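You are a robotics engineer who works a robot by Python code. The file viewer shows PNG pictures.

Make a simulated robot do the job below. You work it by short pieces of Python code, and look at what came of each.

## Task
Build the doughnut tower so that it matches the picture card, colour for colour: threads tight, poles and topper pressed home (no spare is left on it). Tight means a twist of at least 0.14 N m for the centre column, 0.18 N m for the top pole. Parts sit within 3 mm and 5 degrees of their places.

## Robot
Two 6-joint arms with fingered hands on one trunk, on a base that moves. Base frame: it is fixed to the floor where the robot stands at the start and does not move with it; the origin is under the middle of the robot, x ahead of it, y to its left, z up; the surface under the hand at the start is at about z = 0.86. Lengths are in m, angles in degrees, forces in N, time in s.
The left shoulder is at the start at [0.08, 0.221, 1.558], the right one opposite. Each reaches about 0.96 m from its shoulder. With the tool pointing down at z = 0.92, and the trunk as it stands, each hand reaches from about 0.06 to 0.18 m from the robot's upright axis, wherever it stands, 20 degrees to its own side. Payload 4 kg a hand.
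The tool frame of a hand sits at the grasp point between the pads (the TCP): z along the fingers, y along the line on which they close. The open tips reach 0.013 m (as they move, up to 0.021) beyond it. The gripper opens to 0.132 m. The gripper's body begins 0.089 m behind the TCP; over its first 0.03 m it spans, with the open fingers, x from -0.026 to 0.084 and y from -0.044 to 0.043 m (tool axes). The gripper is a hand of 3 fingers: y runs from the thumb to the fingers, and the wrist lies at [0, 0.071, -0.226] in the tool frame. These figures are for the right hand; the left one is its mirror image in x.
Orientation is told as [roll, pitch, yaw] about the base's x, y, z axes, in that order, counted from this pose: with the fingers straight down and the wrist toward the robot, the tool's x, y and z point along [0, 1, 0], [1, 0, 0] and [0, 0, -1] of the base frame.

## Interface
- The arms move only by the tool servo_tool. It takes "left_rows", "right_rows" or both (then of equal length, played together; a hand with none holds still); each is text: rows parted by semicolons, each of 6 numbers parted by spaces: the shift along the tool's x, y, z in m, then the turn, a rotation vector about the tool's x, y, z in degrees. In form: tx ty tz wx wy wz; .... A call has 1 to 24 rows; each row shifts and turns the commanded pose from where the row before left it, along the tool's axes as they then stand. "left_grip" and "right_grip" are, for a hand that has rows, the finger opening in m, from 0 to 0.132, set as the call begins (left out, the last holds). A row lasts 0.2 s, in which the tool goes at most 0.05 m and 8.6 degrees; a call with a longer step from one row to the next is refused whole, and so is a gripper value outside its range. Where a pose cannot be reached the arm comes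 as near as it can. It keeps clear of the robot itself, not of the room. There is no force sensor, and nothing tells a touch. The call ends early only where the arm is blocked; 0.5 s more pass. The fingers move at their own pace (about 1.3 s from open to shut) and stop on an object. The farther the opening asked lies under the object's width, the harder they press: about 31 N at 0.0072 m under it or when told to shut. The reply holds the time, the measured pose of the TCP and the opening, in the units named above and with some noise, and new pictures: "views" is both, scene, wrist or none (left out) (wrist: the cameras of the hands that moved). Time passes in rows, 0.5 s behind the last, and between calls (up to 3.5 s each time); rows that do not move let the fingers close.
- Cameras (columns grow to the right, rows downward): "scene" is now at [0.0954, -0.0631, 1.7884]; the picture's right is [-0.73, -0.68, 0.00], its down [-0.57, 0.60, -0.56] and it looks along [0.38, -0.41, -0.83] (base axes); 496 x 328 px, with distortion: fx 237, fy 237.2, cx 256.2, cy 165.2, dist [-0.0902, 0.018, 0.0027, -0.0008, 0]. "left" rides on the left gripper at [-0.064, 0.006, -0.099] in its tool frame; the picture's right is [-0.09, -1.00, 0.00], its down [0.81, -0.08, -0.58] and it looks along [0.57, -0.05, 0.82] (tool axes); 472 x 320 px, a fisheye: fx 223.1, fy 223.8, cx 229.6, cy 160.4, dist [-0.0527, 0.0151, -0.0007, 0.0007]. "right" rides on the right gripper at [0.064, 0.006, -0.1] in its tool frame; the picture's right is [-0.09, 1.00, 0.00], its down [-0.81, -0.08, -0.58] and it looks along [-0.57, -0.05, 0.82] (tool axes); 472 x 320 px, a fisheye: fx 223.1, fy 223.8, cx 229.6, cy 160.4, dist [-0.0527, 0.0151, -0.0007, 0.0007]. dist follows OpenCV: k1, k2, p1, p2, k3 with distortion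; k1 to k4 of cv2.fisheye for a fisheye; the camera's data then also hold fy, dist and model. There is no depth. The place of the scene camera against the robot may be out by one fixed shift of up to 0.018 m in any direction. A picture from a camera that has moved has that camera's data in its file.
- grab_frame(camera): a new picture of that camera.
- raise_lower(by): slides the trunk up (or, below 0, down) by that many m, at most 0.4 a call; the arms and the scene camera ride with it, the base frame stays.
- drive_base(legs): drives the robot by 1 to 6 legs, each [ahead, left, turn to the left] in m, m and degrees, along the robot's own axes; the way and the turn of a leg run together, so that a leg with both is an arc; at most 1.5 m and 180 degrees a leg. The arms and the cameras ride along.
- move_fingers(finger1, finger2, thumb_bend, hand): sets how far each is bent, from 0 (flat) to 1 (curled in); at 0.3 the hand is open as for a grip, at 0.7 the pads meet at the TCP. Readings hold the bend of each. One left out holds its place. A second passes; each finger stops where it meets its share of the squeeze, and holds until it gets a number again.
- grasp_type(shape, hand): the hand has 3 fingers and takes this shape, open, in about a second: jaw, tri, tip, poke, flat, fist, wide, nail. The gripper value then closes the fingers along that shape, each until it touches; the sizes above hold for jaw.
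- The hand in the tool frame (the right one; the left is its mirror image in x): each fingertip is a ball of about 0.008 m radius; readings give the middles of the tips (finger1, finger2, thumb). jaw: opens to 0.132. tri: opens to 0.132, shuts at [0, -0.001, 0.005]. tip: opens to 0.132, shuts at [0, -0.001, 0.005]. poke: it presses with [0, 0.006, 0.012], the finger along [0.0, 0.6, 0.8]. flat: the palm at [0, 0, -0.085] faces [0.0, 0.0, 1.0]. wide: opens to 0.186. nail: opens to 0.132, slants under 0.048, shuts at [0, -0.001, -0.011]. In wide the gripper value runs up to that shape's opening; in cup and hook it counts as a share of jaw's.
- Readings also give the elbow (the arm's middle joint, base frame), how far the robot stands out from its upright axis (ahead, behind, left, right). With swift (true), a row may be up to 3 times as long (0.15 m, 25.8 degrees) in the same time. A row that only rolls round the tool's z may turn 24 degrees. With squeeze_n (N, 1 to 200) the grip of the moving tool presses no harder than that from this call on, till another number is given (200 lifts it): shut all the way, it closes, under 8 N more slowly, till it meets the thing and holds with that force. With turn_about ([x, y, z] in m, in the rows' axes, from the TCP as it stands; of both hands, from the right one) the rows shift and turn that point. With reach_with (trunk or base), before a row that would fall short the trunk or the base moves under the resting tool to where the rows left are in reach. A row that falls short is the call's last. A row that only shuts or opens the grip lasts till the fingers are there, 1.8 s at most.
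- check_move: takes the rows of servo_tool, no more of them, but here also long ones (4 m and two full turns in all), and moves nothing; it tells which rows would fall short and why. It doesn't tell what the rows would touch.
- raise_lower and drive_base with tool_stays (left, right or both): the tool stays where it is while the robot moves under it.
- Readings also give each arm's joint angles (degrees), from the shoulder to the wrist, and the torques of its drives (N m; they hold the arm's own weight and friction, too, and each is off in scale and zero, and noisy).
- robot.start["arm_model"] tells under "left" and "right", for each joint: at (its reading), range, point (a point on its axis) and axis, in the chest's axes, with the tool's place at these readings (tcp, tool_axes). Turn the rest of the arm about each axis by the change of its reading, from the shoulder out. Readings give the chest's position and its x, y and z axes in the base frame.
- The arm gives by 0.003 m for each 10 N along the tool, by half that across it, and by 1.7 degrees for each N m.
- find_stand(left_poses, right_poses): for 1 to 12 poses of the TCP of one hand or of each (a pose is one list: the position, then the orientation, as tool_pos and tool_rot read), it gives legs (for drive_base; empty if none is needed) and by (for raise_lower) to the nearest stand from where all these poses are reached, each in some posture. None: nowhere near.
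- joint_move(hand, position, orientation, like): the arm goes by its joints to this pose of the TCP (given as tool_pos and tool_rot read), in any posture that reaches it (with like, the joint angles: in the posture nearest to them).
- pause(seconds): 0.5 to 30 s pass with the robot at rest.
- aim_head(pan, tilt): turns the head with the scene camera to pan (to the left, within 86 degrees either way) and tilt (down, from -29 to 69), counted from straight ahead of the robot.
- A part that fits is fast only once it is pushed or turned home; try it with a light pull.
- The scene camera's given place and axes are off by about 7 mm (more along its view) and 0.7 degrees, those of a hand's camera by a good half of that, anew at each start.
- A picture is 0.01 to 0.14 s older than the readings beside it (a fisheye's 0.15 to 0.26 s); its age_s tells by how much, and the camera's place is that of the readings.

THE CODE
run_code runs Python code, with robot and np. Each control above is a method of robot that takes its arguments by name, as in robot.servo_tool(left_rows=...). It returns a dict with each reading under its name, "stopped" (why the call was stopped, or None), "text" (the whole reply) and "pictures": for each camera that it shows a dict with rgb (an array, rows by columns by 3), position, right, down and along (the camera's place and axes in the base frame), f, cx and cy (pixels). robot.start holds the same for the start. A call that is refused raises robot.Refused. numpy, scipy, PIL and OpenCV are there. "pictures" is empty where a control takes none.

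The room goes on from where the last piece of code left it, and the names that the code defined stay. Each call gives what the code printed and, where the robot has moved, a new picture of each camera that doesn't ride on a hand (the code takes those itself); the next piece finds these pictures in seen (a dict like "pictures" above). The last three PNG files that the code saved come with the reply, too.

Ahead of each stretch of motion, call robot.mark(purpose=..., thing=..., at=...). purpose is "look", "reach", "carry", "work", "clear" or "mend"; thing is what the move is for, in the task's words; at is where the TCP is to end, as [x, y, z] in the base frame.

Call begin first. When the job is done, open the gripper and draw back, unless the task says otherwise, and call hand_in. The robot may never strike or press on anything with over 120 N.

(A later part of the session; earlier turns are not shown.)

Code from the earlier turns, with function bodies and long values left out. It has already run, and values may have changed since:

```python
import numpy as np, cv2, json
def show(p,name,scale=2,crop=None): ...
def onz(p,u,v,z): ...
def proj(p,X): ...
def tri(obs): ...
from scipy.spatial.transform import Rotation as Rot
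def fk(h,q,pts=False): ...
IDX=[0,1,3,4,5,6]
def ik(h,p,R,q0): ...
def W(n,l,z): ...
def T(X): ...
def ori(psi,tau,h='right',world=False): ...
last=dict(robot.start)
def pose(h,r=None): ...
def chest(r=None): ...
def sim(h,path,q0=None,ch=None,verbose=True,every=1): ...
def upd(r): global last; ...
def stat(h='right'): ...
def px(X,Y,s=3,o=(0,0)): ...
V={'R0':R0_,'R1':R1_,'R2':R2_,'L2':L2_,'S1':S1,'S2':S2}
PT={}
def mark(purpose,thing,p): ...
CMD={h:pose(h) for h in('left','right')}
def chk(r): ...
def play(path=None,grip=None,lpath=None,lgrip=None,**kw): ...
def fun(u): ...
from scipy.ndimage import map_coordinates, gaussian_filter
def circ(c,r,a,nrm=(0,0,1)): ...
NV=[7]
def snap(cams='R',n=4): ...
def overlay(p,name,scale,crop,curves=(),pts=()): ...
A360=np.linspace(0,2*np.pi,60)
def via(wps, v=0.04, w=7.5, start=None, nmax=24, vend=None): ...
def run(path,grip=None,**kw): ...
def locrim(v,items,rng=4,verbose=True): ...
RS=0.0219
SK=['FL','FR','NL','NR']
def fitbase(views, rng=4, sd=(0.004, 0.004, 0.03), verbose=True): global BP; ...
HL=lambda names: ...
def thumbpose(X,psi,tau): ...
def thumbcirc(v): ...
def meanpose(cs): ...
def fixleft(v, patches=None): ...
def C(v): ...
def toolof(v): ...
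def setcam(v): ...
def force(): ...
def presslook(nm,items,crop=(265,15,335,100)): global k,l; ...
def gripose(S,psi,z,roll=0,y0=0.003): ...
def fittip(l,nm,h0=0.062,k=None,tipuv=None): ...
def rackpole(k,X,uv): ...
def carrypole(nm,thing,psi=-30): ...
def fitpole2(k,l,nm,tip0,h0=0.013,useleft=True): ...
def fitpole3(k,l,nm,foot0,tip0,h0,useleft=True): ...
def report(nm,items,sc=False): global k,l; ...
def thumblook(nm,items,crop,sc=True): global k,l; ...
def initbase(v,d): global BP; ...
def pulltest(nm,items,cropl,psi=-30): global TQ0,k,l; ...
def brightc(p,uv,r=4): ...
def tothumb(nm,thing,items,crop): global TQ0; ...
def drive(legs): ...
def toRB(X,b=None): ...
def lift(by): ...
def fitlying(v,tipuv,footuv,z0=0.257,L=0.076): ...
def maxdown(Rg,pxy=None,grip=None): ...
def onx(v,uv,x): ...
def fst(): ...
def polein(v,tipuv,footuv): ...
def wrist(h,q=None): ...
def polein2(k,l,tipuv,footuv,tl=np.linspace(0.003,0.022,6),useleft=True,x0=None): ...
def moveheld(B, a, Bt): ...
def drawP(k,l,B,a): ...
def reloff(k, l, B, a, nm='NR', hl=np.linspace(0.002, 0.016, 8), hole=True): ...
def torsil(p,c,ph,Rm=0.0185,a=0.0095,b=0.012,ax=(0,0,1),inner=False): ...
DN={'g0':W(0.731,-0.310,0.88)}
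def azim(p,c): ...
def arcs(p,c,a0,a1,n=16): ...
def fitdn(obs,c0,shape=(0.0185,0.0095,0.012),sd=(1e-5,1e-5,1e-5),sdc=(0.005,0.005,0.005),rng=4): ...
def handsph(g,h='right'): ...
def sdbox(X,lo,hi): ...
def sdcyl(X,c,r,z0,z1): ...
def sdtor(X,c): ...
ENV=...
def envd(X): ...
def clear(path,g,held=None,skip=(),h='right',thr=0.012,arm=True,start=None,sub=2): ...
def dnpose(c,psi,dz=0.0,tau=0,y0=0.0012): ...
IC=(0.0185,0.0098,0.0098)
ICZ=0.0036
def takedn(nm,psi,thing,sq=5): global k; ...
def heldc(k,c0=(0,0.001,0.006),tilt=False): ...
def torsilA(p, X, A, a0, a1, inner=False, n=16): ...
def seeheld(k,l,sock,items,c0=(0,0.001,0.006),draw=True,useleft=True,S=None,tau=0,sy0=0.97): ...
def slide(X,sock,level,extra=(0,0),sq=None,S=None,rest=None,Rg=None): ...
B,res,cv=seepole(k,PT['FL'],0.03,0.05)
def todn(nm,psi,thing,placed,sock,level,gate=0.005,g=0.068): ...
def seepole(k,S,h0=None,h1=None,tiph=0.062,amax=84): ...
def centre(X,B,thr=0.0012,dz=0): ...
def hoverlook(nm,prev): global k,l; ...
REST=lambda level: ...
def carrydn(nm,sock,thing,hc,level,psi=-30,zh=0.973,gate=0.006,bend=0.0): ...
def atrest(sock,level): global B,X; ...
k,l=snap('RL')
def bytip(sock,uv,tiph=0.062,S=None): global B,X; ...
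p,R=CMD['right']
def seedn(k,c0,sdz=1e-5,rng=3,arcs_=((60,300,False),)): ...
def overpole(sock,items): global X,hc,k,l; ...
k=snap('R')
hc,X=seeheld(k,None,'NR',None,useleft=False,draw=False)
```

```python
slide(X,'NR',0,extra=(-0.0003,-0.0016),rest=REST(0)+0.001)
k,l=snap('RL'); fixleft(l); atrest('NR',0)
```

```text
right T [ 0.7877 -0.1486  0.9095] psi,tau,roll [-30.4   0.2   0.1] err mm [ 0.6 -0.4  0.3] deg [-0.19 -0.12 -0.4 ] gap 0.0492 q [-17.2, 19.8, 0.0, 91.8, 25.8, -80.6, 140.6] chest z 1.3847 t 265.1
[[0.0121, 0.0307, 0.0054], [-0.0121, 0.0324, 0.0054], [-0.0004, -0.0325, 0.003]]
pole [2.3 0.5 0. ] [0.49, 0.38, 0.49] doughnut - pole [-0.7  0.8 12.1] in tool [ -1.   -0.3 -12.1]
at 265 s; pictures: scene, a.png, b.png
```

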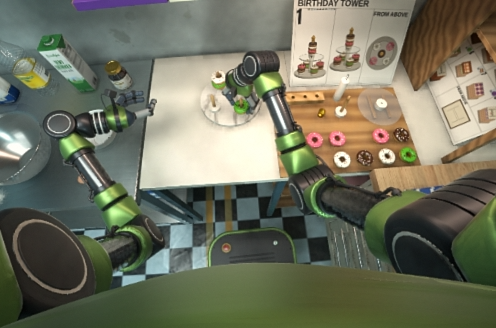

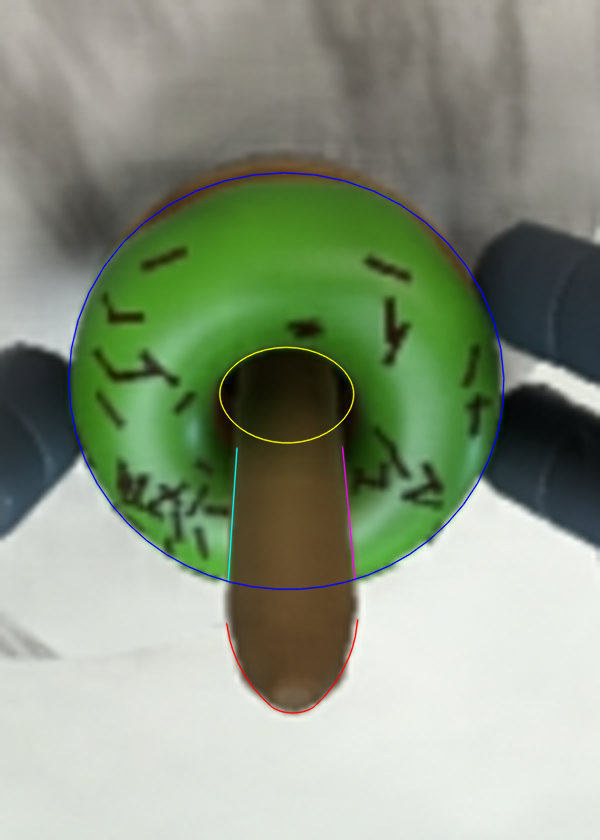

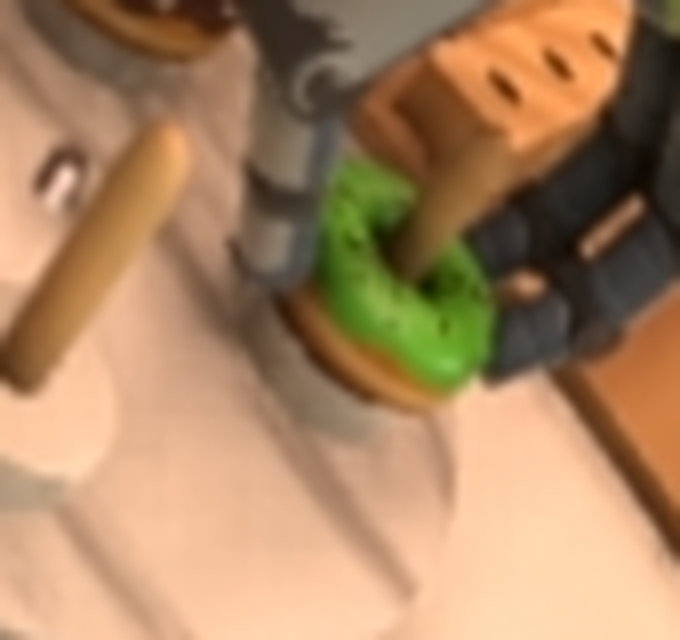

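```python
sav=dict(DN)
def opt(nm,psis,tau=0,gone=(),dz=0.001):
    for g_ in gone: DN.pop(g_,None)
    for psi in psis:
        print(nm,psi,tau,end=' '); P0=dnpose(DN[nm],psi,0.09,tau); P_=dnpose(DN[nm],psi,dz,tau); clear([P_,P0],0.066,start=P_,sub=1,thr=0.008,skip=('tray',nm))
    DN.update(sav)
opt('wB4',(-30,-15,0,15,30,45))
opt('cB3',(-30,-15,0,30,45),gone=('wB2',))
opt('cB3',(-30,30,45))
opt('cA5',(-30,-15,0,30,45))
opt('wB4',(-15,0,15),tau=22,gone=('wB2','cB3'),dz=0.004)
opt('cA5',(-15,0,15,30),tau=22,gone=('wB2','cB3','wB4'),dz=0.004)
opt('cB3',(-20,0),tau=22,gone=('wB2','wB4'),dz=0.004)
```

```text
wB4 -30 0 IK short at 0 20.3 [  52.    4.  108.   43. -115.   88.]
IK short at 1 51.9 [  53.    4.  122.   47. -115.   98.]
rows 2 near: gB5 0mm(0,finger), counter 5mm(0,finger), cB3 6mm(0,finger) q_end [  53.    4.  122.   47. -115.   98.]
wB4 -15 0 IK short at 0 46.4 [  50.    2.  110.   39. -115.   76.]
IK short at 1 78.1 [  51.    1.  123.   44. -115.   85.]
rows 2 near: cB3 -3mm(0,finger), gB5 -3mm(0,finger) q_end [  51.    1.  123.   44. -115.   85.]
wB4 0 0 IK short at 0 69.7 [  48.   -1.  111.   32. -115.   61.]
IK short at 1 102.0 [  49.   -3.  125.   37. -115.   69.]
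rows 2 near: cB3 -6mm(0,finger), gB5 0mm(0,finger) q_end [  49.   -3.  125.   37. -115.   69.]
wB4 15 0 IK short at 0 88.5 [  46.   -4.  113.   24. -115.   44.]
IK short at 1 121.5 [  46.   -7.  127.   27. -115.   50.]
rows 2 near: cB3 -3mm(0,finger), gB5 -3mm(0,finger) q_end [  46.   -7.  127.   27. -115.   50.]
wB4 30 0 IK short at 0 101.1 [  45.   -6.  114.   13. -115.   25.]
IK short at 1 134.7 [  44.  -10.  129.   15. -115.   28.]
rows 2 near: gB5 0mm(0,finger), cB3 6mm(0,finger) q_end [  44.  -10.  129.   15. -115.   28.]
wB4 45 0 IK short at 0 106.2 [  44.   -7.  114.    2. -115.    3.]
IK short at 1 140.0 [  43.  -11.  129.    2. -115.    3.]
rows 2 near: counter 3mm(0,finger), pA4 8mm(0,finger) q_end [  43.  -11.  129.    2. -115.    3.]
cB3 -30 0 IK short at 0 7.9 [  45.   -3.  116.   44. -115.   95.]
IK short at 1 39.6 [  45.   -3.  130.   47. -115.  105.]
rows 2 near: wB4 -2mm(0,finger), counter 5mm(0,finger) q_end [  45.   -3.  130.   47. -115.  105.]
cB3 -15 0 IK short at 0 33.8 [  43.   -5.  117.   41. -115.   83.]
IK short at 1 65.1 [  43.   -6.  131.   45. -115.   92.]
rows 2 near: wB4 -5mm(0,finger) q_end [  43.   -6.  131.   45. -115.   92.]
cB3 0 0 IK short at 0 57.6 [  40.   -7.  119.   36. -115.   70.]
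IK short at 1 89.1 [  41.   -9.  133.   39. -115.   78.]
rows 2 near: wB4 -1mm(0,finger) q_end [  41.   -9.  133.   39. -115.   78.]
cB3 30 0 IK short at 0 93.3 [  36.  -13.  121.   19. -115.   36.]
IK short at 1 125.6 [  35.  -16.  136.   21. -115.   41.]
rows 2 near: wB4 -2mm(0,finger) q_end [  35.  -16.  136.   21. -115.   41.]
cB3 45 0 IK short at 0 102.5 [  35.  -15.  122.    8. -115.   16.]
IK short at 1 135.0 [  34.  -19.  137.    9. -115.   18.]
rows 2 near: wB4 7mm(0,finger) q_end [  34.  -19.  137.    9. -115.   18.]
cB3 -30 0 IK short at 0 7.9 [  45.   -3.  116.   44. -115.   95.]
IK short at 1 39.6 [  45.   -3.  130.   47. -115.  105.]
rows 2 near: wB4 -2mm(0,finger), counter 5mm(0,finger) q_end [  45.   -3.  130.   47. -115.  105.]
cB3 30 0 IK short at 0 93.3 [  36.  -13.  121.   19. -115.   36.]
IK short at 1 125.6 [  35.  -16.  136.   21. -115.   41.]
rows 2 near: wB4 -2mm(0,finger) q_end [  35.  -16.  136.   21. -115.   41.]
cB3 45 0 IK short at 0 102.5 [  35.  -15.  122.    8. -115.   16.]
IK short at 1 135.0 [  34.  -19.  137.    9. -115.   18.]
rows 2 near: wB4 7mm(0,finger) q_end [  34.  -19.  137.    9. -115.   18.]
cA5 -30 0 IK short at 0 1.5 [  51.   24.   82.   42. -115.   84.]
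IK short at 1 35.3 [  52.   23.   96.   46. -115.   96.]
rows 2 near: tier 1mm(0,finger), pA4 7mm(0,finger) q_end [  52.   23.   96.   46. -115.   96.]
cA5 -15 0 IK short at 0 29.9 [  50.   23.   82.   38. -115.   73.]
IK short at 1 64.1 [  51.   21.   97.   45. -115.   84.]
rows 2 near: pA4 -1mm(0,finger) q_end [  51.   21.   97.   45. -115.   84.]
cA5 0 0 IK short at 0 55.8 [  49.   21.   83.   33. -115.   60.]
IK short at 1 91.1 [  49.   18.  100.   40. -115.   70.]
rows 2 near: pA4 -4mm(0,finger) q_end [  49.   18.  100.   40. -115.   70.]
cA5 30 0 IK short at 0 92.0 [  45.   17.   86.   14. -115.   24.]
IK short at 1 129.9 [  46.   11.  105.   17. -115.   28.]
rows 2 near: pA4 7mm(0,finger) q_end [  46.   11.  105.   17. -115.   28.]
cA5 45 0 IK short at 0 97.8 [  44.   16.   87.    1. -115.    2.]
IK short at 1 136.2 [  44.   10.  106.    1. -115.    2.]
rows 2 near: nothing q_end [  44.   10.  106.    1. -115.    2.]
wB4 -15 22 IK short at 0 11.7 [  59.   -3.  114.   48. -115.   60.]
IK short at 1 37.0 [  59.   -3.  127.   52. -115.   70.]
rows 2 near: gB5 1mm(0,finger) q_end [  59.   -3.  127.   52. -115.   70.]
wB4 0 22 IK short at 0 40.6 [  58.   -4.  113.   45. -115.   47.]
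IK short at 1 66.2 [  58.   -5.  126.   50. -115.   57.]
rows 2 near: gB5 0mm(0,finger) q_end [  58.   -5.  126.   50. -115.   57.]
wB4 15 22 IK short at 0 67.4 [  57.   -5.  113.   39. -115.   32.]
IK short at 1 94.2 [  57.   -7.  126.   45. -115.   42.]
rows 2 near: gB5 -4mm(0,finger) q_end [  57.   -7.  126.   45. -115.   42.]
cA5 -15 22 IK short at 1 23.9 [  56.   15.  105.   52. -115.   70.]
rows 2 near: pA4 -1mm(0,finger) q_end [  56.   15.  105.   52. -115.   70.]
cA5 0 22 IK short at 0 27.4 [  56.   15.   90.   45. -115.   46.]
IK short at 1 54.3 [  56.   14.  104.   51. -115.   57.]
rows 2 near: pA4 -3mm(0,finger) q_end [  56.   14.  104.   51. -115.   57.]
cA5 15 22 IK short at 0 55.3 [  55.   15.   89.   40. -115.   32.]
IK short at 1 83.8 [  56.   13.  103.   48. -115.   43.]
rows 2 near: pA4 1mm(0,finger) q_end [  56.   13.  103.   48. -115.   43.]
cA5 30 22 IK short at 0 79.3 [  55.   15.   87.   33. -115.   15.]
IK short at 1 110.5 [  55.   11.  103.   41. -115.   26.]
rows 2 near: nothing q_end [  55.   11.  103.   41. -115.   26.]
cB3 -20 22 IK short at 1 13.3 [  51.   -9.  135.   52. -115.   81.]
rows 2 near: counter 5mm(0,finger) q_end [  51.   -9.  135.   52. -115.   81.]
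cB3 0 22 IK short at 0 26.5 [  51.  -11.  121.   46. -115.   53.]
IK short at 1 51.6 [  50.  -12.  134.   50. -115.   64.]
rows 2 near: nothing q_end [  50.  -12.  134.   50. -115.   64.]
at 265 s; pictures: none, as the robot has not moved
```

```python
s,k,l=snap('SRL'); show(V[s],'a.png',3); show(V[k],'b.png',2); show(V[l],'c.png',2)
```

```text
at 265 s; pictures: a.png, b.png, c.png
```

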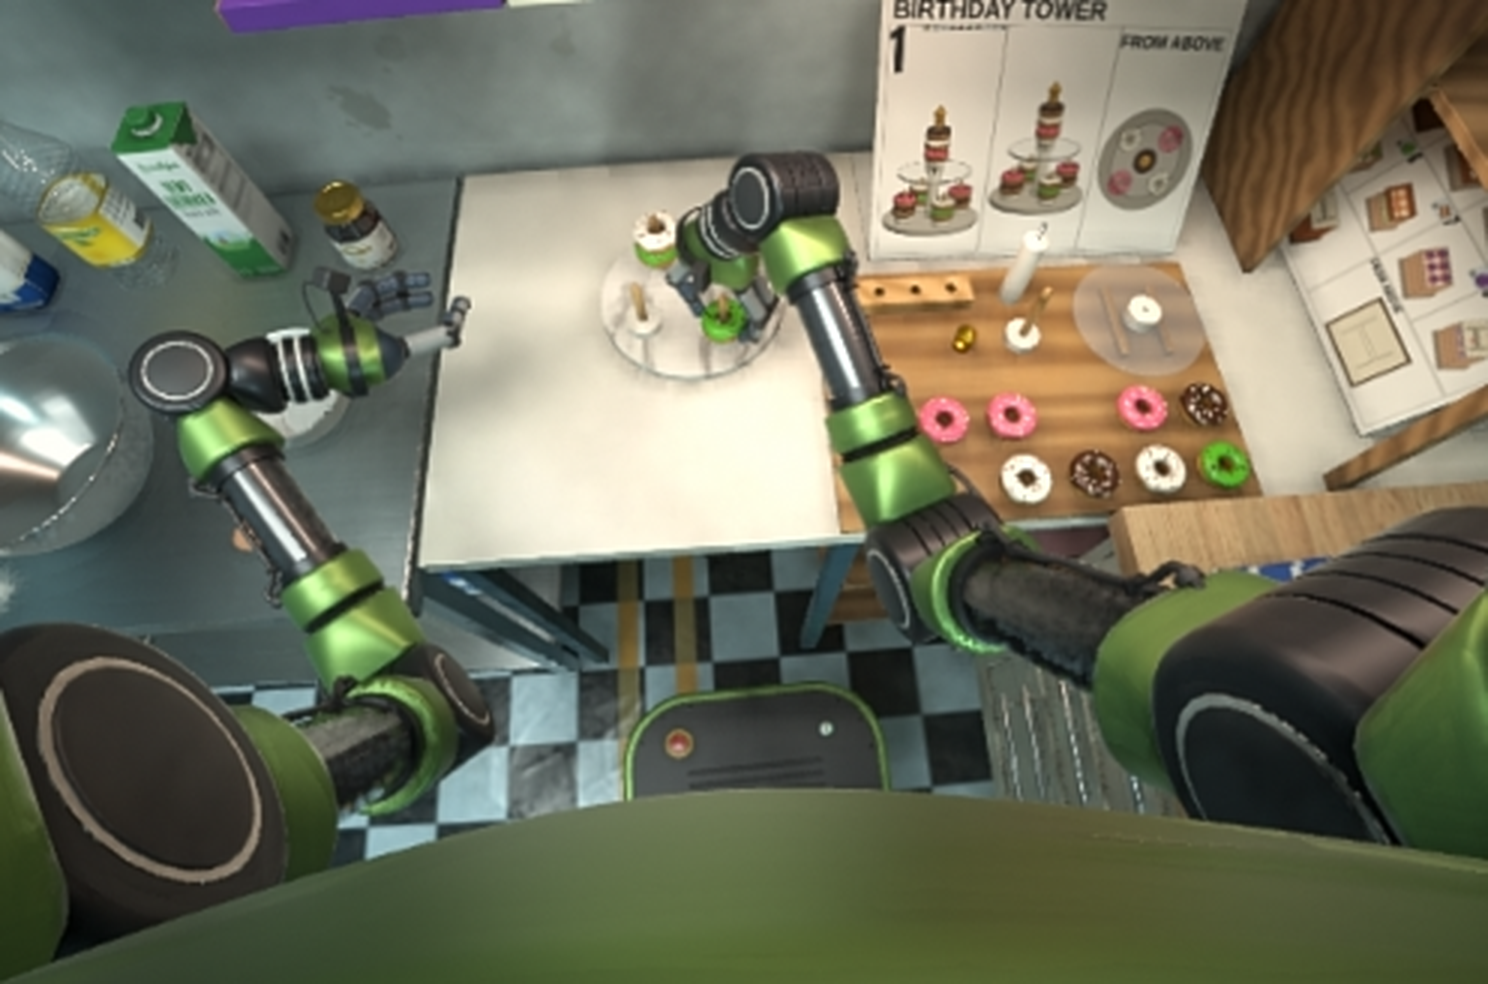

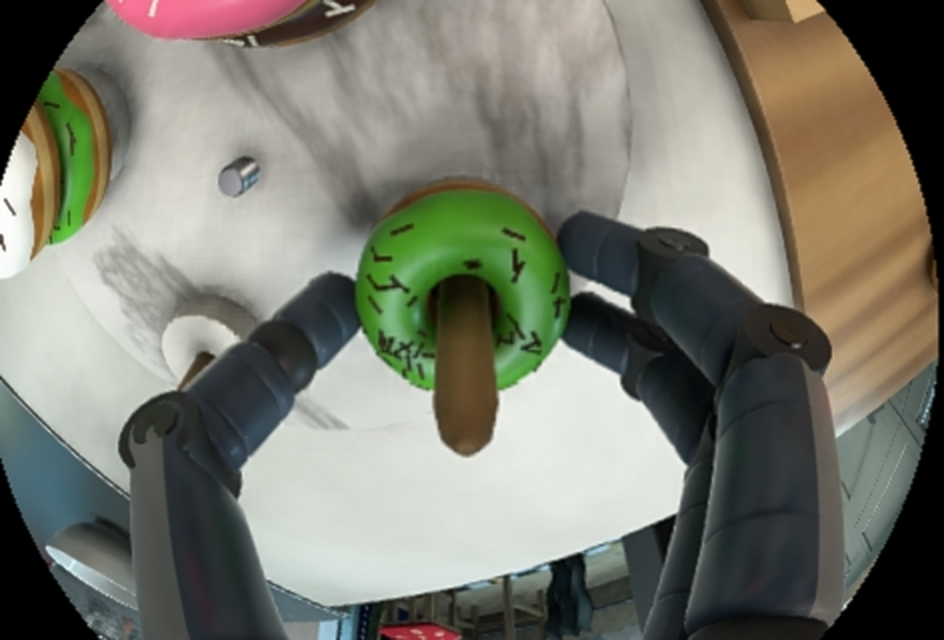

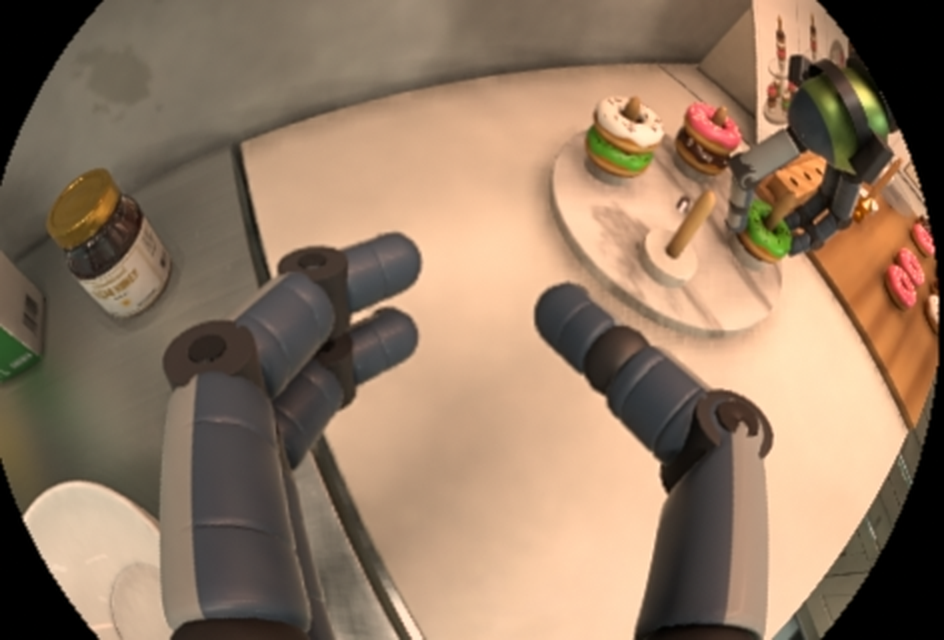

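```python
def qat(P,dz=0,q0=None,h='right',shift=(0,0),turn=0):
    cp,cR=chest(); cp=cp+[0,0,dz]+W(*shift,0); cR=Rot.from_euler('z',turn,degrees=True).as_matrix()@cR
    q,e=ik(h,cR.T@(P[0]-cp),cR.T@P[1],np.array(last[h+'_joint angles']) if q0 is None else q0)
    _,_,J=fk(h,q,True)
    return '%s e%.0f elb%s'%(q[IDX].round(0).astype(int),e,T(cR@J[3]+cp).round(2))
tests={'cB3 -15':dnpose(DN['cB3'],-15,0.001),'cB3 -15 up':dnpose(DN['cB3'],-15,0.1),'wB4 -10':dnpose(DN['wB4'],-10,0.001),'wB4 -10 up':dnpose(DN['wB4'],-10,0.1),'cA5 -20':dnpose(DN['cA5'],-20,0.001),'cA5 -20 up':dnpose(DN['cA5'],-20,0.1),
 'NL':(PT['NL']+[0,0,0.02],ori(-30,0)),'NL up':(PT['NL']+[0,0,0.09],ori(-30,0)),
 'col':(W(0.8165,-0.511,0.96),ori(-45,0)),'col0':(W(0.8165,-0.511,0.96),ori(0,0)),'tier':(W(0.765,-0.664,0.9),ori(-45,0)),'tier t30':(W(0.765,-0.664,0.9),ori(-30,30)),
 'ctr 45':(W(0.8464,-0.1127,0.97),ori(45,0)),'ctr -45':(W(0.8464,-0.1127,0.97),ori(-45,0)),'top':(W(0.8464,-0.1127,1.12),ori(-10,35))}
for n_,P in tests.items():
    print(n_)
    for dz in(0,0.05,0.1,0.15): print('   ',dz,qat(P,dz))
```

```text
cB3 -15
    0 [  43   -5  117   41 -115   83] e34 elb[ 0.28 -0.36  1.01]
    0.05 [  43   -3  108   39 -115   78] e16 elb[ 0.29 -0.37  1.06]
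    0.1 [  44   -1   98   38 -114   72] e0 elb[ 0.3  -0.38  1.11]
    0.15 [  44   -1   89   36 -107   66] e0 elb[ 0.3  -0.38  1.16]
cB3 -15 up
    0 [  43   -6  133   45 -115   94] e69 elb[ 0.28 -0.36  1.01]
    0.05 [  43   -6  125   43 -115   88] e51 elb[ 0.28 -0.36  1.06]
    0.1 [  43   -5  117   41 -115   83] e33 elb[ 0.28 -0.36  1.11]
    0.15 [  43   -3  108   39 -115   78] e15 elb[ 0.29 -0.37  1.16]
wB4 -10
    0 [  50    1  110   37 -115   71] e55 elb[ 0.3  -0.39  1.01]
    0.05 [  50    3  100   35 -115   66] e35 elb[ 0.31 -0.4   1.06]
    0.1 [  51    6   89   33 -115   61] e14 elb[ 0.33 -0.42  1.12]
    0.15 [  51    9   78   32 -112   55] e0 elb[ 0.34 -0.43  1.17]
wB4 -10 up
    0 [  51    0  125   43 -115   81] e90 elb[ 0.3  -0.39  1.01]
    0.05 [  50    0  118   39 -115   76] e72 elb[ 0.3  -0.39  1.06]
    0.1 [  50    1  110   37 -115   71] e54 elb[ 0.3  -0.39  1.11]
    0.15 [  50    3  100   35 -115   66] e35 elb[ 0.31 -0.4   1.16]
cA5 -20
    0 [  51   23   82   40 -115   77] e21 elb[ 0.39 -0.5   1.06]
    0.05 [  51   25   71   37 -114   70] e0 elb[ 0.4  -0.51  1.11]
    0.1 [  51   26   62   36 -107   65] e0 elb[ 0.4  -0.51  1.16]
    0.15 [ 51  28  49  34 -99  59] e0 elb[ 0.41 -0.52  1.22]
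cA5 -20 up
    0 [  51   22   98   46 -115   89] e58 elb[ 0.39 -0.49  1.05]
    0.05 [  51   22   91   43 -115   83] e40 elb[ 0.39 -0.49  1.1 ]
    0.1 [  51   23   81   40 -115   77] e20 elb[ 0.39 -0.5   1.16]
    0.15 [  51   25   71   37 -114   70] e0 elb[ 0.4  -0.51  1.21]
NL
    0 [-26  29  77  22 -73 146] e0 elb[ 0.47 -0.26  1.08]
    0.05 [-26  28  70  23 -65 143] e0 elb[ 0.46 -0.27  1.12]
    0.1 [-26  28  61  25 -58 139] e0 elb[ 0.47 -0.26  1.17]
    0.15 [-26  31  49  29 -49 133] e0 elb[ 0.48 -0.26  1.23]
NL up
    0 [-26  32  84  21 -82 150] e0 elb[ 0.48 -0.26  1.09]
    0.05 [-26  30  80  22 -75 147] e0 elb[ 0.47 -0.26  1.13]
    0.1 [-26  28  73  23 -68 144] e0 elb[ 0.47 -0.27  1.17]
    0.15 [-26  28  65  24 -61 140] e0 elb[ 0.46 -0.27  1.22]
col
    0 [ 23  27  88  37 -97 123] e0 elb[ 0.47 -0.44  1.07]
    0.05 [ 23  25  83  36 -91 119] e0 elb[ 0.46 -0.43  1.11]
    0.1 [ 23  24  77  37 -84 114] e0 elb[ 0.45 -0.43  1.16]
    0.15 [ 23  24  68  37 -78 109] e0 elb[ 0.45 -0.43  1.21]
col0
    0 [  23   34   76   43 -115   88] e18 elb[ 0.5  -0.45  1.1 ]
    0.05 [  23   34   68   41 -114   81] e0 elb[ 0.5  -0.45  1.15]
    0.1 [  23   34   61   39 -108   75] e0 elb[ 0.5  -0.45  1.2 ]
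    0.15 [  23   35   50   37 -101   70] e0 elb[ 0.5  -0.45  1.25]
tier
    0 [ 39  31  73  40 -97 103] e0 elb[ 0.45 -0.5   1.08]
    0.05 [ 39  30  65  40 -90  98] e0 elb[ 0.45 -0.5   1.13]
    0.1 [ 39  31  55  40 -84  92] e0 elb[ 0.45 -0.5   1.18]
    0.15 [ 39  34  41  41 -75  85] e0 elb[ 0.47 -0.51  1.25]
tier t30
    0 [ 41  15  92  45 -87  74] e0 elb[ 0.38 -0.45  1.03]
    0.05 [ 42  14  84  45 -81  68] e0 elb[ 0.37 -0.44  1.08]
    0.1 [ 42  14  76  47 -76  62] e0 elb[ 0.37 -0.44  1.13]
    0.15 [ 42  16  65  49 -69  55] e0 elb[ 0.38 -0.45  1.19]
ctr 45
    0 [ -17   49   51   39 -115   76] e4 elb[ 0.57 -0.27  1.17]
    0.05 [ -17   49   44   37 -110   70] e0 elb[ 0.57 -0.27  1.22]
    0.1 [ -17   52   30   36 -101   63] e0 elb[ 0.58 -0.26  1.28]
    0.15 [-17  56  12  35 -88  55] e8 elb[ 0.59 -0.26  1.36]
ctr -45
    0 [-20  32  83  16 -78 157] e0 elb[ 0.49 -0.28  1.09]
    0.05 [-20  30  78  16 -71 155] e0 elb[ 0.48 -0.28  1.13]
    0.1 [-20  28  71  17 -64 153] e0 elb[ 0.47 -0.28  1.17]
    0.15 [-20  29  63  19 -56 150] e0 elb[ 0.48 -0.28  1.22]
top
    0 [-24  29 109  16 -89 119] e0 elb[ 0.47 -0.27  1.08]
    0.05 [-24  25 106  16 -82 117] e0 elb[ 0.45 -0.28  1.11]
    0.1 [-24  21 103  17 -75 115] e0 elb[ 0.43 -0.29  1.15]
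    0.15 [-24  18  98  18 -68 112] e0 elb[ 0.41 -0.3   1.19]
at 265 s; pictures: none, as the robot has not moved
```

```python
def cl1(P,g,skip=()):
    S=handsph(g); X=P[0]+S[:,:3]@P[1].T
    d={n_:(v-S[:,3]).min() for n_,v in envd(X).items() if n_ not in skip}
    return sorted(d.items(),key=lambda t:t[1])
def j6(P,dz=0):
    cp,cR=chest(); cp=cp+[0,0,dz]
    q,e=ik('right',cR.T@(P[0]-cp),cR.T@P[1],np.array([40,5,0,100,40,-100,80.]))
    return q[5]-e/3
sav=dict(DN); DN.pop('wB2')
for tau in(0,10,15,20):
  for psi in(-15,-20,-25,-30,-35):
    P=dnpose(DN['cB3'],psi,0.001+0.012*np.sin(np.radians(tau))*0.9,tau); Ph=(P[0]+[0,0,0.032],P[1])
    print(tau,psi,[(a,round(b*1000,1)) for a,b in cl1(P,0.064,('cB3',))[:4]],[round(j6(Ph,dz)) for dz in(0,0.05,0.1)])
DN.update(sav)
```

```text
0 -15 [('wB4', np.float64(-3.7)), ('tray', np.float64(1.4)), ('table', np.float64(11.9)), ('counter', np.float64(16.8))] [-130, -124, -118]
0 -20 [('wB4', np.float64(-3.5)), ('tray', np.float64(1.4)), ('table', np.float64(11.9)), ('counter', np.float64(13.0))] [-127, -121, -115]
0 -25 [('wB4', np.float64(-2.5)), ('tray', np.float64(1.4)), ('counter', np.float64(9.3)), ('table', np.float64(11.9))] [-124, -118, -112]
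0 -30 [('wB4', np.float64(-1.0)), ('tray', np.float64(1.4)), ('counter', np.float64(5.9)), ('table', np.float64(11.9))] [-121, -115, -109]
0 -35 [('wB4', np.float64(1.2)), ('tray', np.float64(1.4)), ('counter', np.float64(2.7)), ('table', np.float64(11.9))] [-119, -112, -106]
10 -15 [('wB4', np.float64(-1.7)), ('tray', np.float64(2.3)), ('table', np.float64(12.8)), ('counter', np.float64(13.4))] [-124, -119, -113]
10 -20 [('wB4', np.float64(-1.4)), ('tray', np.float64(2.3)), ('counter', np.float64(9.8)), ('table', np.float64(12.8))] [-121, -116, -109]
10 -25 [('wB4', np.float64(-0.5)), ('tray', np.float64(2.3)), ('counter', np.float64(6.4)), ('table', np.float64(12.8))] [-118, -112, -106]
10 -30 [('wB4', np.float64(0.8)), ('tray', np.float64(2.3)), ('counter', np.float64(3.1)), ('table', np.float64(12.8))] [-115, -109, -103]
10 -35 [('counter', np.float64(0.1)), ('tray', np.float64(2.3)), ('wB4', np.float64(2.7)), ('table', np.float64(12.8))] [-112, -105, -99]
15 -15 [('wB4', np.float64(-0.7)), ('tray', np.float64(2.4)), ('counter', np.float64(11.4)), ('table', np.float64(12.9))] [-121, -116, -110]
15 -20 [('wB4', np.float64(-0.6)), ('tray', np.float64(2.4)), ('counter', np.float64(7.8)), ('table', np.float64(12.9))] [-118, -113, -106]
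15 -25 [('wB4', np.float64(0.2)), ('tray', np.float64(2.4)), ('counter', np.float64(4.5)), ('table', np.float64(12.9))] [-115, -109, -103]
15 -30 [('wB4', np.float64(1.5)), ('counter', np.float64(1.6)), ('tray', np.float64(2.4)), ('table', np.float64(12.9))] [-112, -105, -99]
15 -35 [('counter', np.float64(-1.1)), ('tray', np.float64(2.4)), ('wB4', np.float64(3.4)), ('table', np.float64(12.9))] [-108, -101, -95]
20 -15 [('wB4', np.float64(0.1)), ('tray', np.float64(2.5)), ('counter', np.float64(9.5)), ('table', np.float64(13.0))] [-118, -113, -107]
20 -20 [('wB4', np.float64(0.3)), ('tray', np.float64(2.5)), ('counter', np.float64(5.9)), ('table', np.float64(13.0))] [-115, -109, -103]
20 -25 [('wB4', np.float64(1.1)), ('tray', np.float64(2.5)), ('counter', np.float64(2.7)), ('table', np.float64(13.0))] [-112, -105, -99]
20 -30 [('counter', np.float64(-0.2)), ('wB4', np.float64(2.4)), ('tray', np.float64(2.5)), ('table', np.float64(13.0))] [-108, -101, -95]
20 -35 [('counter', np.float64(-2.5)), ('tray', np.float64(2.5)), ('wB4', np.float64(4.2)), ('table', np.float64(13.0))] [-104, -97, -91]
at 265 s; pictures: none, as the robot has not moved
```

```python
for nm,gone,psis in(('wB4',(),(-28,-31,-34,-37)),('cB3',('wB4',),(-22,-25,-28,-31))):
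  for g_ in gone: DN.pop(g_)
  for psi in psis:
    P=dnpose(DN[nm],psi,0.001,0); Ph=(P[0]+[0,0,0.032],P[1])
    print(nm,psi,[(a,round(float(b)*1000,1)) for a,b in cl1(P,0.063,(nm,'tray','table'))[:3]],[round(j6(Ph,dz)) for dz in(0.08,0.09,0.1,0.11)])
  DN.update(sav)
p,R=CMD['right']
for dz in(0.08,0.09,0.1): print(dz,[(a,round(float(b)*1000,1)) for a,b in cl1((p+[0,0,dz],R),0.066)[:2]])
s='S%d'%NV[0]
overlay(C(s),'a.png',8,(320,110,440,190),[np.array([W(0.512,l_,0.903) for l_ in np.linspace(-0.548,-0.8,12)]),np.array([W(n_,-0.548,0.903) for n_ in np.linspace(0.512,0.4,12)])]+[torsil(C(s),DN[n_]+[0,0,ICZ],A360,*IC) for n_ in('cB3','wB4','gB5','wB2')])
```

```text
wB4 -28 [('gB5', 0.5), ('cB3', 5.0), ('counter', 7.4)] [-117, -116, -114, -113]
wB4 -31 [('gB5', 1.6), ('counter', 5.4), ('cB3', 6.9)] [-115, -114, -113, -111]
wB4 -34 [('gB5', 2.8), ('counter', 3.5), ('cB3', 9.0)] [-113, -112, -111, -110]
wB4 -37 [('counter', 1.8), ('gB5', 4.2), ('cB3', 11.0)] [-112, -110, -109, -108]
cB3 -22 [('wB2', 4.7), ('counter', 11.6), ('pA2', 31.0)] [-116, -115, -114, -113]
cB3 -25 [('wB2', 6.4), ('counter', 9.4), ('pA2', 29.5)] [-115, -113, -112, -111]
cB3 -28 [('counter', 7.4), ('wB2', 8.3), ('pA2', 28.1)] [-113, -112, -110, -109]
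cB3 -31 [('counter', 5.4), ('wB2', 10.3), ('pA2', 27.0)] [-111, -110, -109, -107]
0.08 [('shelf', 27.5), ('poleNR', 38.5)]
0.09 [('shelf', 19.6), ('poleNR', 45.8)]
0.1 [('shelf', 12.3), ('poleNR', 53.8)]
at 265 s; pictures: a.png
```

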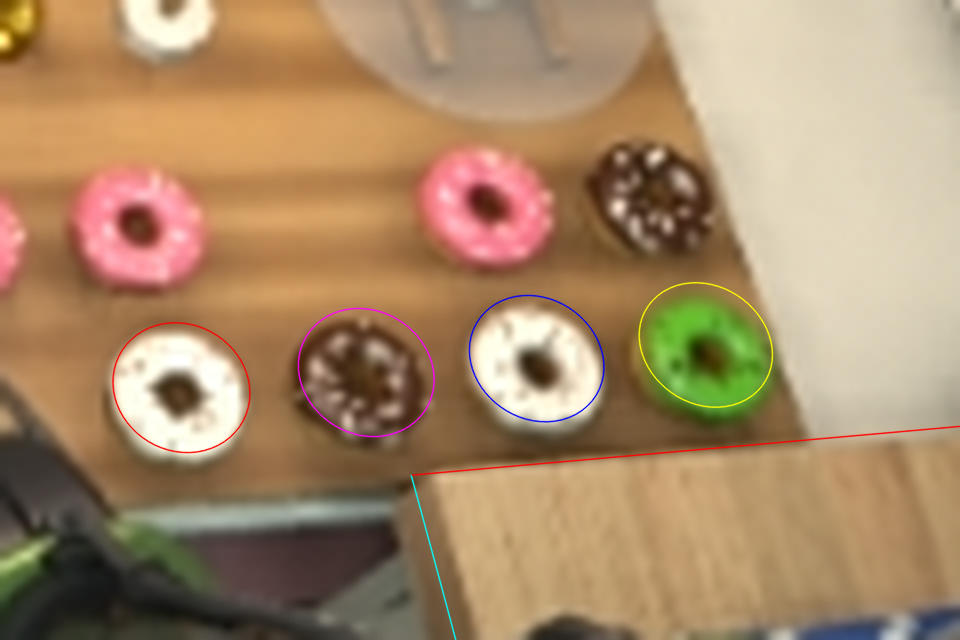

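```python
DN['NR0']=PT['NR']+[0,0,0.0125]
p,R=CMD['right']
mark('clear','green doughnut',p+[0,0,0.09])
play([(p+[0,0,0.001],R)],0.064,squeeze_n=8); stat()
L0=CMD['left']; z0=last['chest position'][2]
r=upd(robot.raise_lower(by=0.09,tool_stays='left')); chk(r); print(r['stopped'],last['chest position'][2]-z0)
CMD['right']=(CMD['right'][0]+[0,0,0.09],CMD['right'][1])
stat(); stat('left')
k,l=snap('RL'); show(V[k],'a.png',2); show(V[l],'b.png',2)
```

```text
right T [ 0.7886 -0.1491  0.9089] psi,tau,roll [-30.4   0.2   0.1] err mm [ 1.5 -0.9 -1.3] deg [-0.19 -0.12 -0.4 ] gap 0.057 q [-17.1, 19.9, 0.0, 91.8, 25.8, -80.8, 140.6] chest z 1.3847 t 265.9
None 0.08699999999999997
right T [ 0.7884 -0.1495  0.9987] psi,tau,roll [-30.4   0.2   0.1] err mm [ 1.3 -1.3 -1.5] deg [-0.19 -0.12 -0.4 ] gap 0.0637 q [-17.1, 20.0, 0.0, 92.1, 25.7, -81.1, 140.8] chest z 1.4717 t 268.0
left T [0.7711 0.1428 1.0061] psi,tau,roll [-29.8  64.2   0.1] err mm [ 1.5 -1.2 -0.8] deg [ 0.   0.  -0.3] gap 0.0302 q [31.7, 5.5, 0.0, 91.6, 71.6, -106.3, 18.9] chest z 1.4717 t 268.0
at 268 s; pictures: scene, a.png, b.png
```

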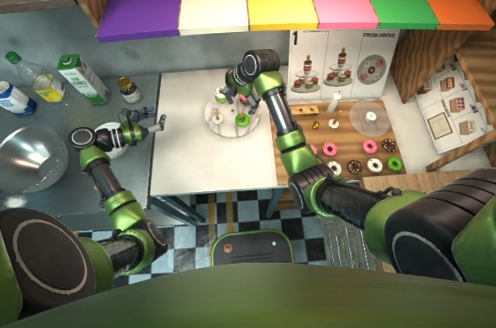

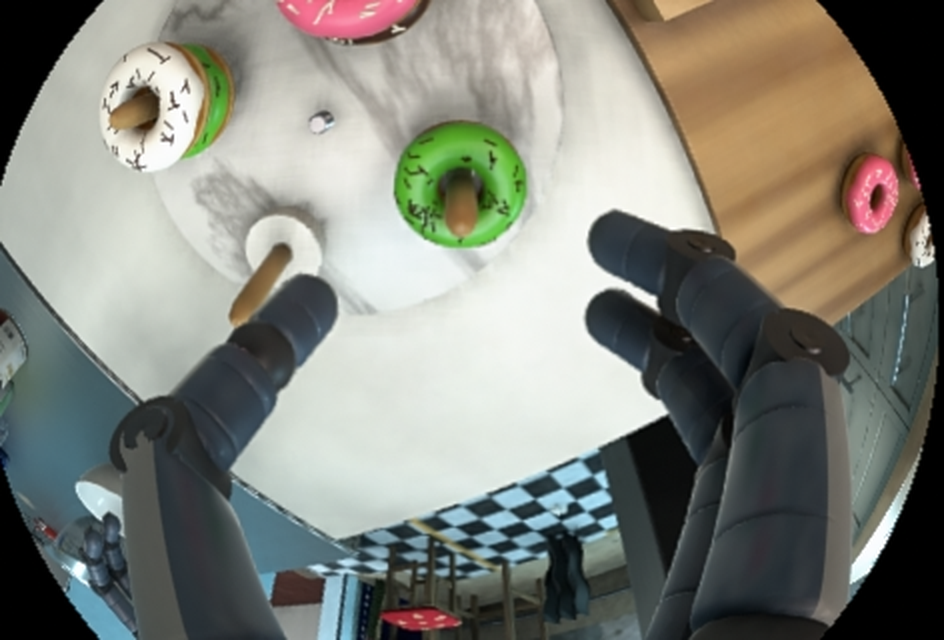

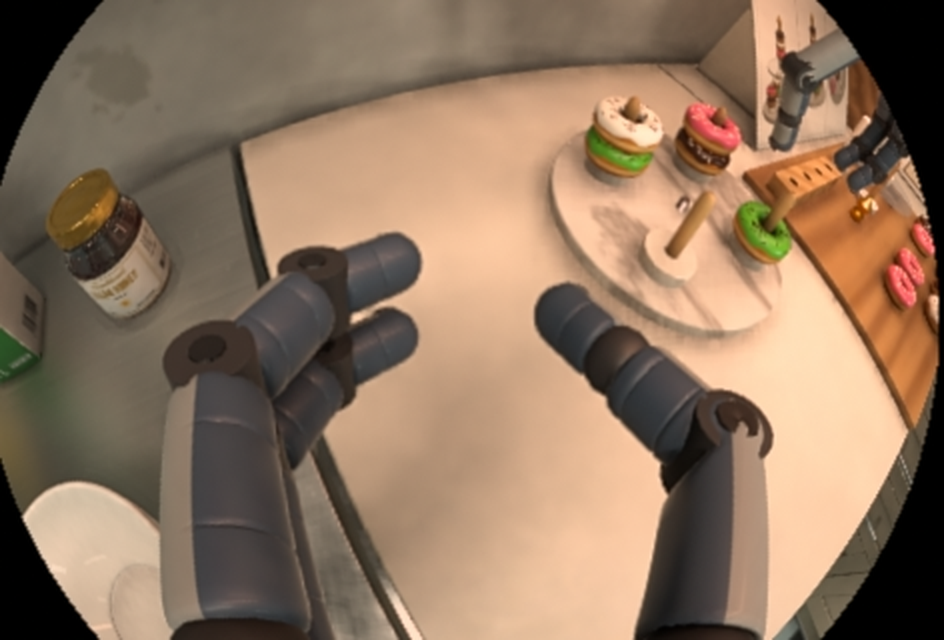

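```python
p,R=CMD['right']; psi=-33; nm='wB4'
ph,Rh=dnpose(DN[nm],psi,0.032)
path=via([(W(0.72,-0.30,0.975),ori(-33,0)),(W(0.615,-0.52,0.938),ori(-35,0)),(ph,Rh)])
b=clear(path,0.064); qs=sim('right',path,verbose=False); print(np.round([q[5] for q in qs]))
assert min(v[0] for v in b.values())>0.006 and min(q[5] for q in qs)>-114.5
mark('reach','white doughnut',dnpose(DN[nm],psi,0.001)[0])
run(path); stat()
k=snap('R')
overlay(C(k),'a.png',4,(110,30,400,260),[torsil(C(k),DN[n_]+[0,0,ICZ],A360,*IC) for n_ in('wB4','gB5','cB3')]+[np.array([W(0.512,l_,0.903) for l_ in np.linspace(-0.548,-0.8,22)])])
show(V[k],'b.png',2)
```

```text
rows 16 near: nothing q_end [  53.    5.   99.   41. -113.   84.]
[ -82.  -83.  -85.  -87.  -89.  -90.  -92.  -94.  -96.  -99. -101. -104. -106. -110. -112. -113.]
right T [ 0.5644 -0.6258  0.9194] psi,tau,roll [-33.1  -0.3   0.1] err mm [-0.3  0.2 -0.6] deg [ 0.08  0.31 -0.1 ] gap 0.0637 q [53.1, 4.8, 0.0, 99.1, 41.1, -113.4, 84.0] chest z 1.4722 t 272.4
at 272 s; pictures: scene, a.png, b.png
```

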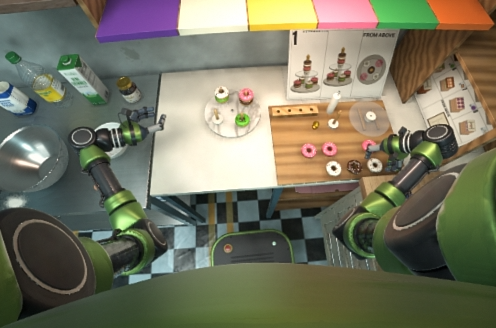

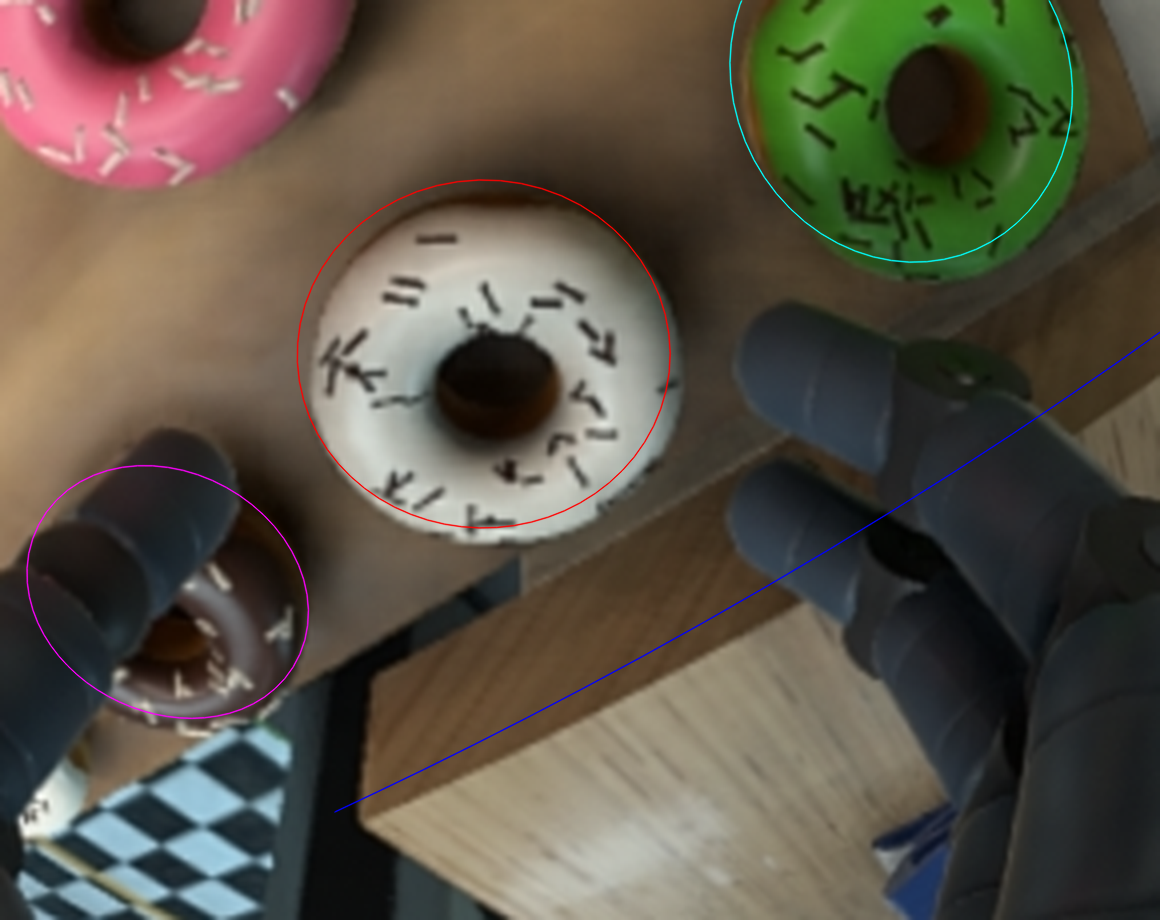

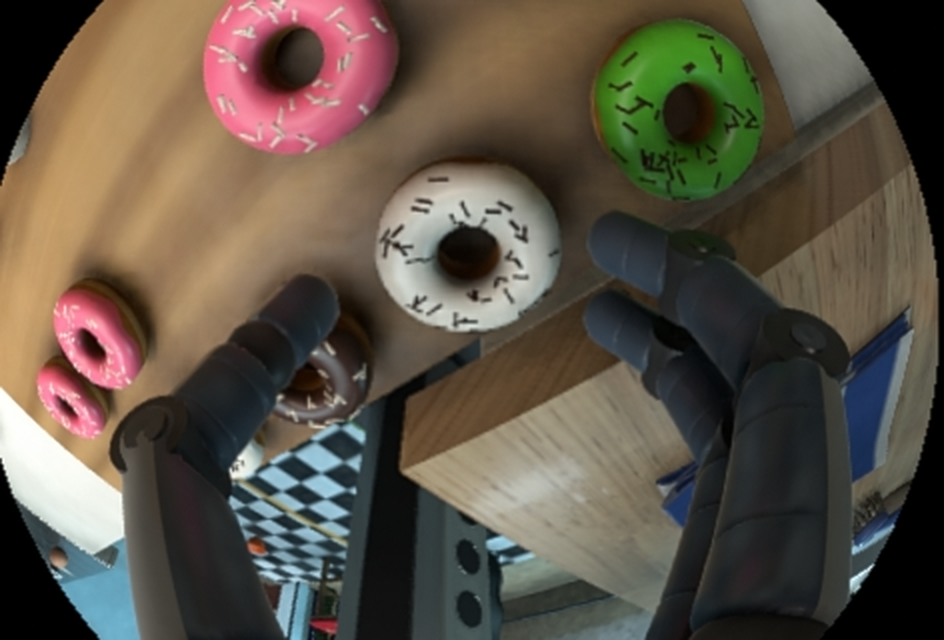

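```python
s=snap('S')
c,res=seedn(k,DN['wB4']); print('wB4',T(c),res)
c2,res=seedn(k,DN['gB5']+(c-DN['wB4'])*[1,1,0],arcs_=((0,360,False),)); print('gB5',T(c2),res)
c3,res=seedn(k,DN['pA4']+(c-DN['wB4'])*[1,1,0],arcs_=((90,270,False),)); print('pA4',T(c3),res)
u1=px(365,825,4,(110,30)); u2=px(805,605,4,(110,30)); u3=px(905,180,2)
for z in(0.9,0.903,0.906,0.91): print(z,[T(onz(C(k),*u,z)).round(4) for u in(u1,u2,u3)])
print('cam',T(C(k)['position']), 'tool',T(toolof(k)[0]))
so='S%d'%(NV[0]-3) if 'S%d'%(NV[0]-3) in V else None
print([x for x in V if x[0]=='S'][-4:])
S1=[x for x in V if x[0]=='S'][-2]
print(tri([(C(k),*u1),(C(S1),*px(412,475,8,(320,110)))])); print(T(tri([(C(k),*u1),(C(S1),*px(412,475,8,(320,110)))])[0]))
```

```text
wB4 [ 0.5603 -0.6266  0.883 ] [0.68]
gB5 [ 0.5595 -0.7078  0.883 ] [0.89]
pA4 [ 0.6387 -0.6271  0.883 ] [0.89]
0.9 [array([ 0.5018, -0.5467,  0.9   ]), array([ 0.5007, -0.6472,  0.9   ]), array([ 0.4945, -0.7927,  0.9   ])]
0.903 [array([ 0.5048, -0.5499,  0.903 ]), array([ 0.5037, -0.6476,  0.903 ]), array([ 0.4977, -0.7891,  0.903 ])]
0.906 [array([ 0.5078, -0.553 ,  0.906 ]), array([ 0.5067, -0.648 ,  0.906 ]), array([ 0.5009, -0.7855,  0.906 ])]
0.91 [array([ 0.5118, -0.5573,  0.91  ]), array([ 0.5108, -0.6486,  0.91  ]), array([ 0.5051, -0.7807,  0.91  ])]
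cam [ 0.6102 -0.6619  1.0086] tool [ 0.5643 -0.6267  0.9204]
['S100', 'S103', 'S136', 'S139']
(array([ 0.3552, -0.6598,  0.9045]), [array([-3.8, -0.9]), array([0.8, 0.6])])
[ 0.509  -0.5498  0.9045]
at 272 s; pictures: none, as the robot has not moved
```

```python
ENV['counter']=('box',(-1,-1.3,0),(0.507,-0.55,0.905))
d=(c-DN['wB4'])*[1,1,0]
DN['wB4']=np.r_[c[:2],0.883]; DN['gB5']=np.r_[c2[:2],0.883]; DN['pA4']=np.r_[c3[:2],0.883]
DN['cB3']=W(0.561,-0.548,0.883); DN['cA5']=W(0.638,-0.708,0.883)
for psi in(-28,-30,-32,-34):
  for y0 in(0.0012,0.003):
    P=dnpose(DN['wB4'],psi,0.001,0,y0)
    print(psi,y0,[(a,round(float(b)*1000,1)) for a,b in cl1(P,0.0637,('tray','table'))[:4]],round(j6(P)))
```

```text
-28 0.0012 [('gB5', 2.0), ('wB4', 2.6), ('cB3', 5.9), ('counter', 8.5)] -112
-28 0.003 [('wB4', 1.3), ('gB5', 3.1), ('cB3', 4.9), ('counter', 9.4)] -112
-30 0.0012 [('wB4', 2.6), ('gB5', 2.7), ('cB3', 7.2), ('counter', 7.2)] -111
-30 0.003 [('wB4', 1.3), ('gB5', 3.8), ('cB3', 6.3), ('counter', 8.1)] -111
-32 0.0012 [('wB4', 2.6), ('gB5', 3.5), ('counter', 5.9), ('cB3', 8.5)] -110
-32 0.003 [('wB4', 1.3), ('gB5', 4.5), ('counter', 6.9), ('cB3', 7.7)] -110
-34 0.0012 [('wB4', 2.6), ('gB5', 4.3), ('counter', 4.7), ('cB3', 9.8)] -109
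-34 0.003 [('wB4', 1.3), ('gB5', 5.3), ('counter', 5.7), ('cB3', 9.1)] -109
at 272 s; pictures: none, as the robot has not moved
```

```python
takedn('wB4',-33,'white doughnut',sq=2.5)
k=snap('R'); hc,X=seeheld(k,None,'NR',None,useleft=False,draw=False)
pt,Rt=toolof(k)
overlay(C(k),'a.png',4,(130,30,380,240),[torsilA(C(k),X,Rt@np.diag([1,-0.97,-1]),0,360,i,50) for i in(False,True)])
```

```text
wB4 seen - noted [ 0. -0. -0.] [0.68] hand off [-0.4 -0.7  0.4] [-0.3  0.2 -0.6]
right T [ 0.5628 -0.6262  0.8887] psi,tau,roll [-33.1  -0.3   0.1] err mm [ 1.5 -1.3 -0.4] deg [ 0.08  0.31 -0.1 ] gap 0.0496 q [53.4, 4.1, 0.0, 94.6, 39.7, -109.6, 80.2] chest z 1.4722 t 275.1
[[0.0124, 0.0343, 0.0047], [-0.0121, 0.0334, 0.006], [-0.0002, -0.0342, 0.0032]]
in tool [-1.6  0.7  6.6] centre - socket [-225.7 -476.2   -7.7] tilt [ 1.3 -1.8] scale y,x [1.001 0.995] [0.19, 0.5, 0.68, 0.51, 0.52]
at 275 s; pictures: scene, c.png, a.png
```

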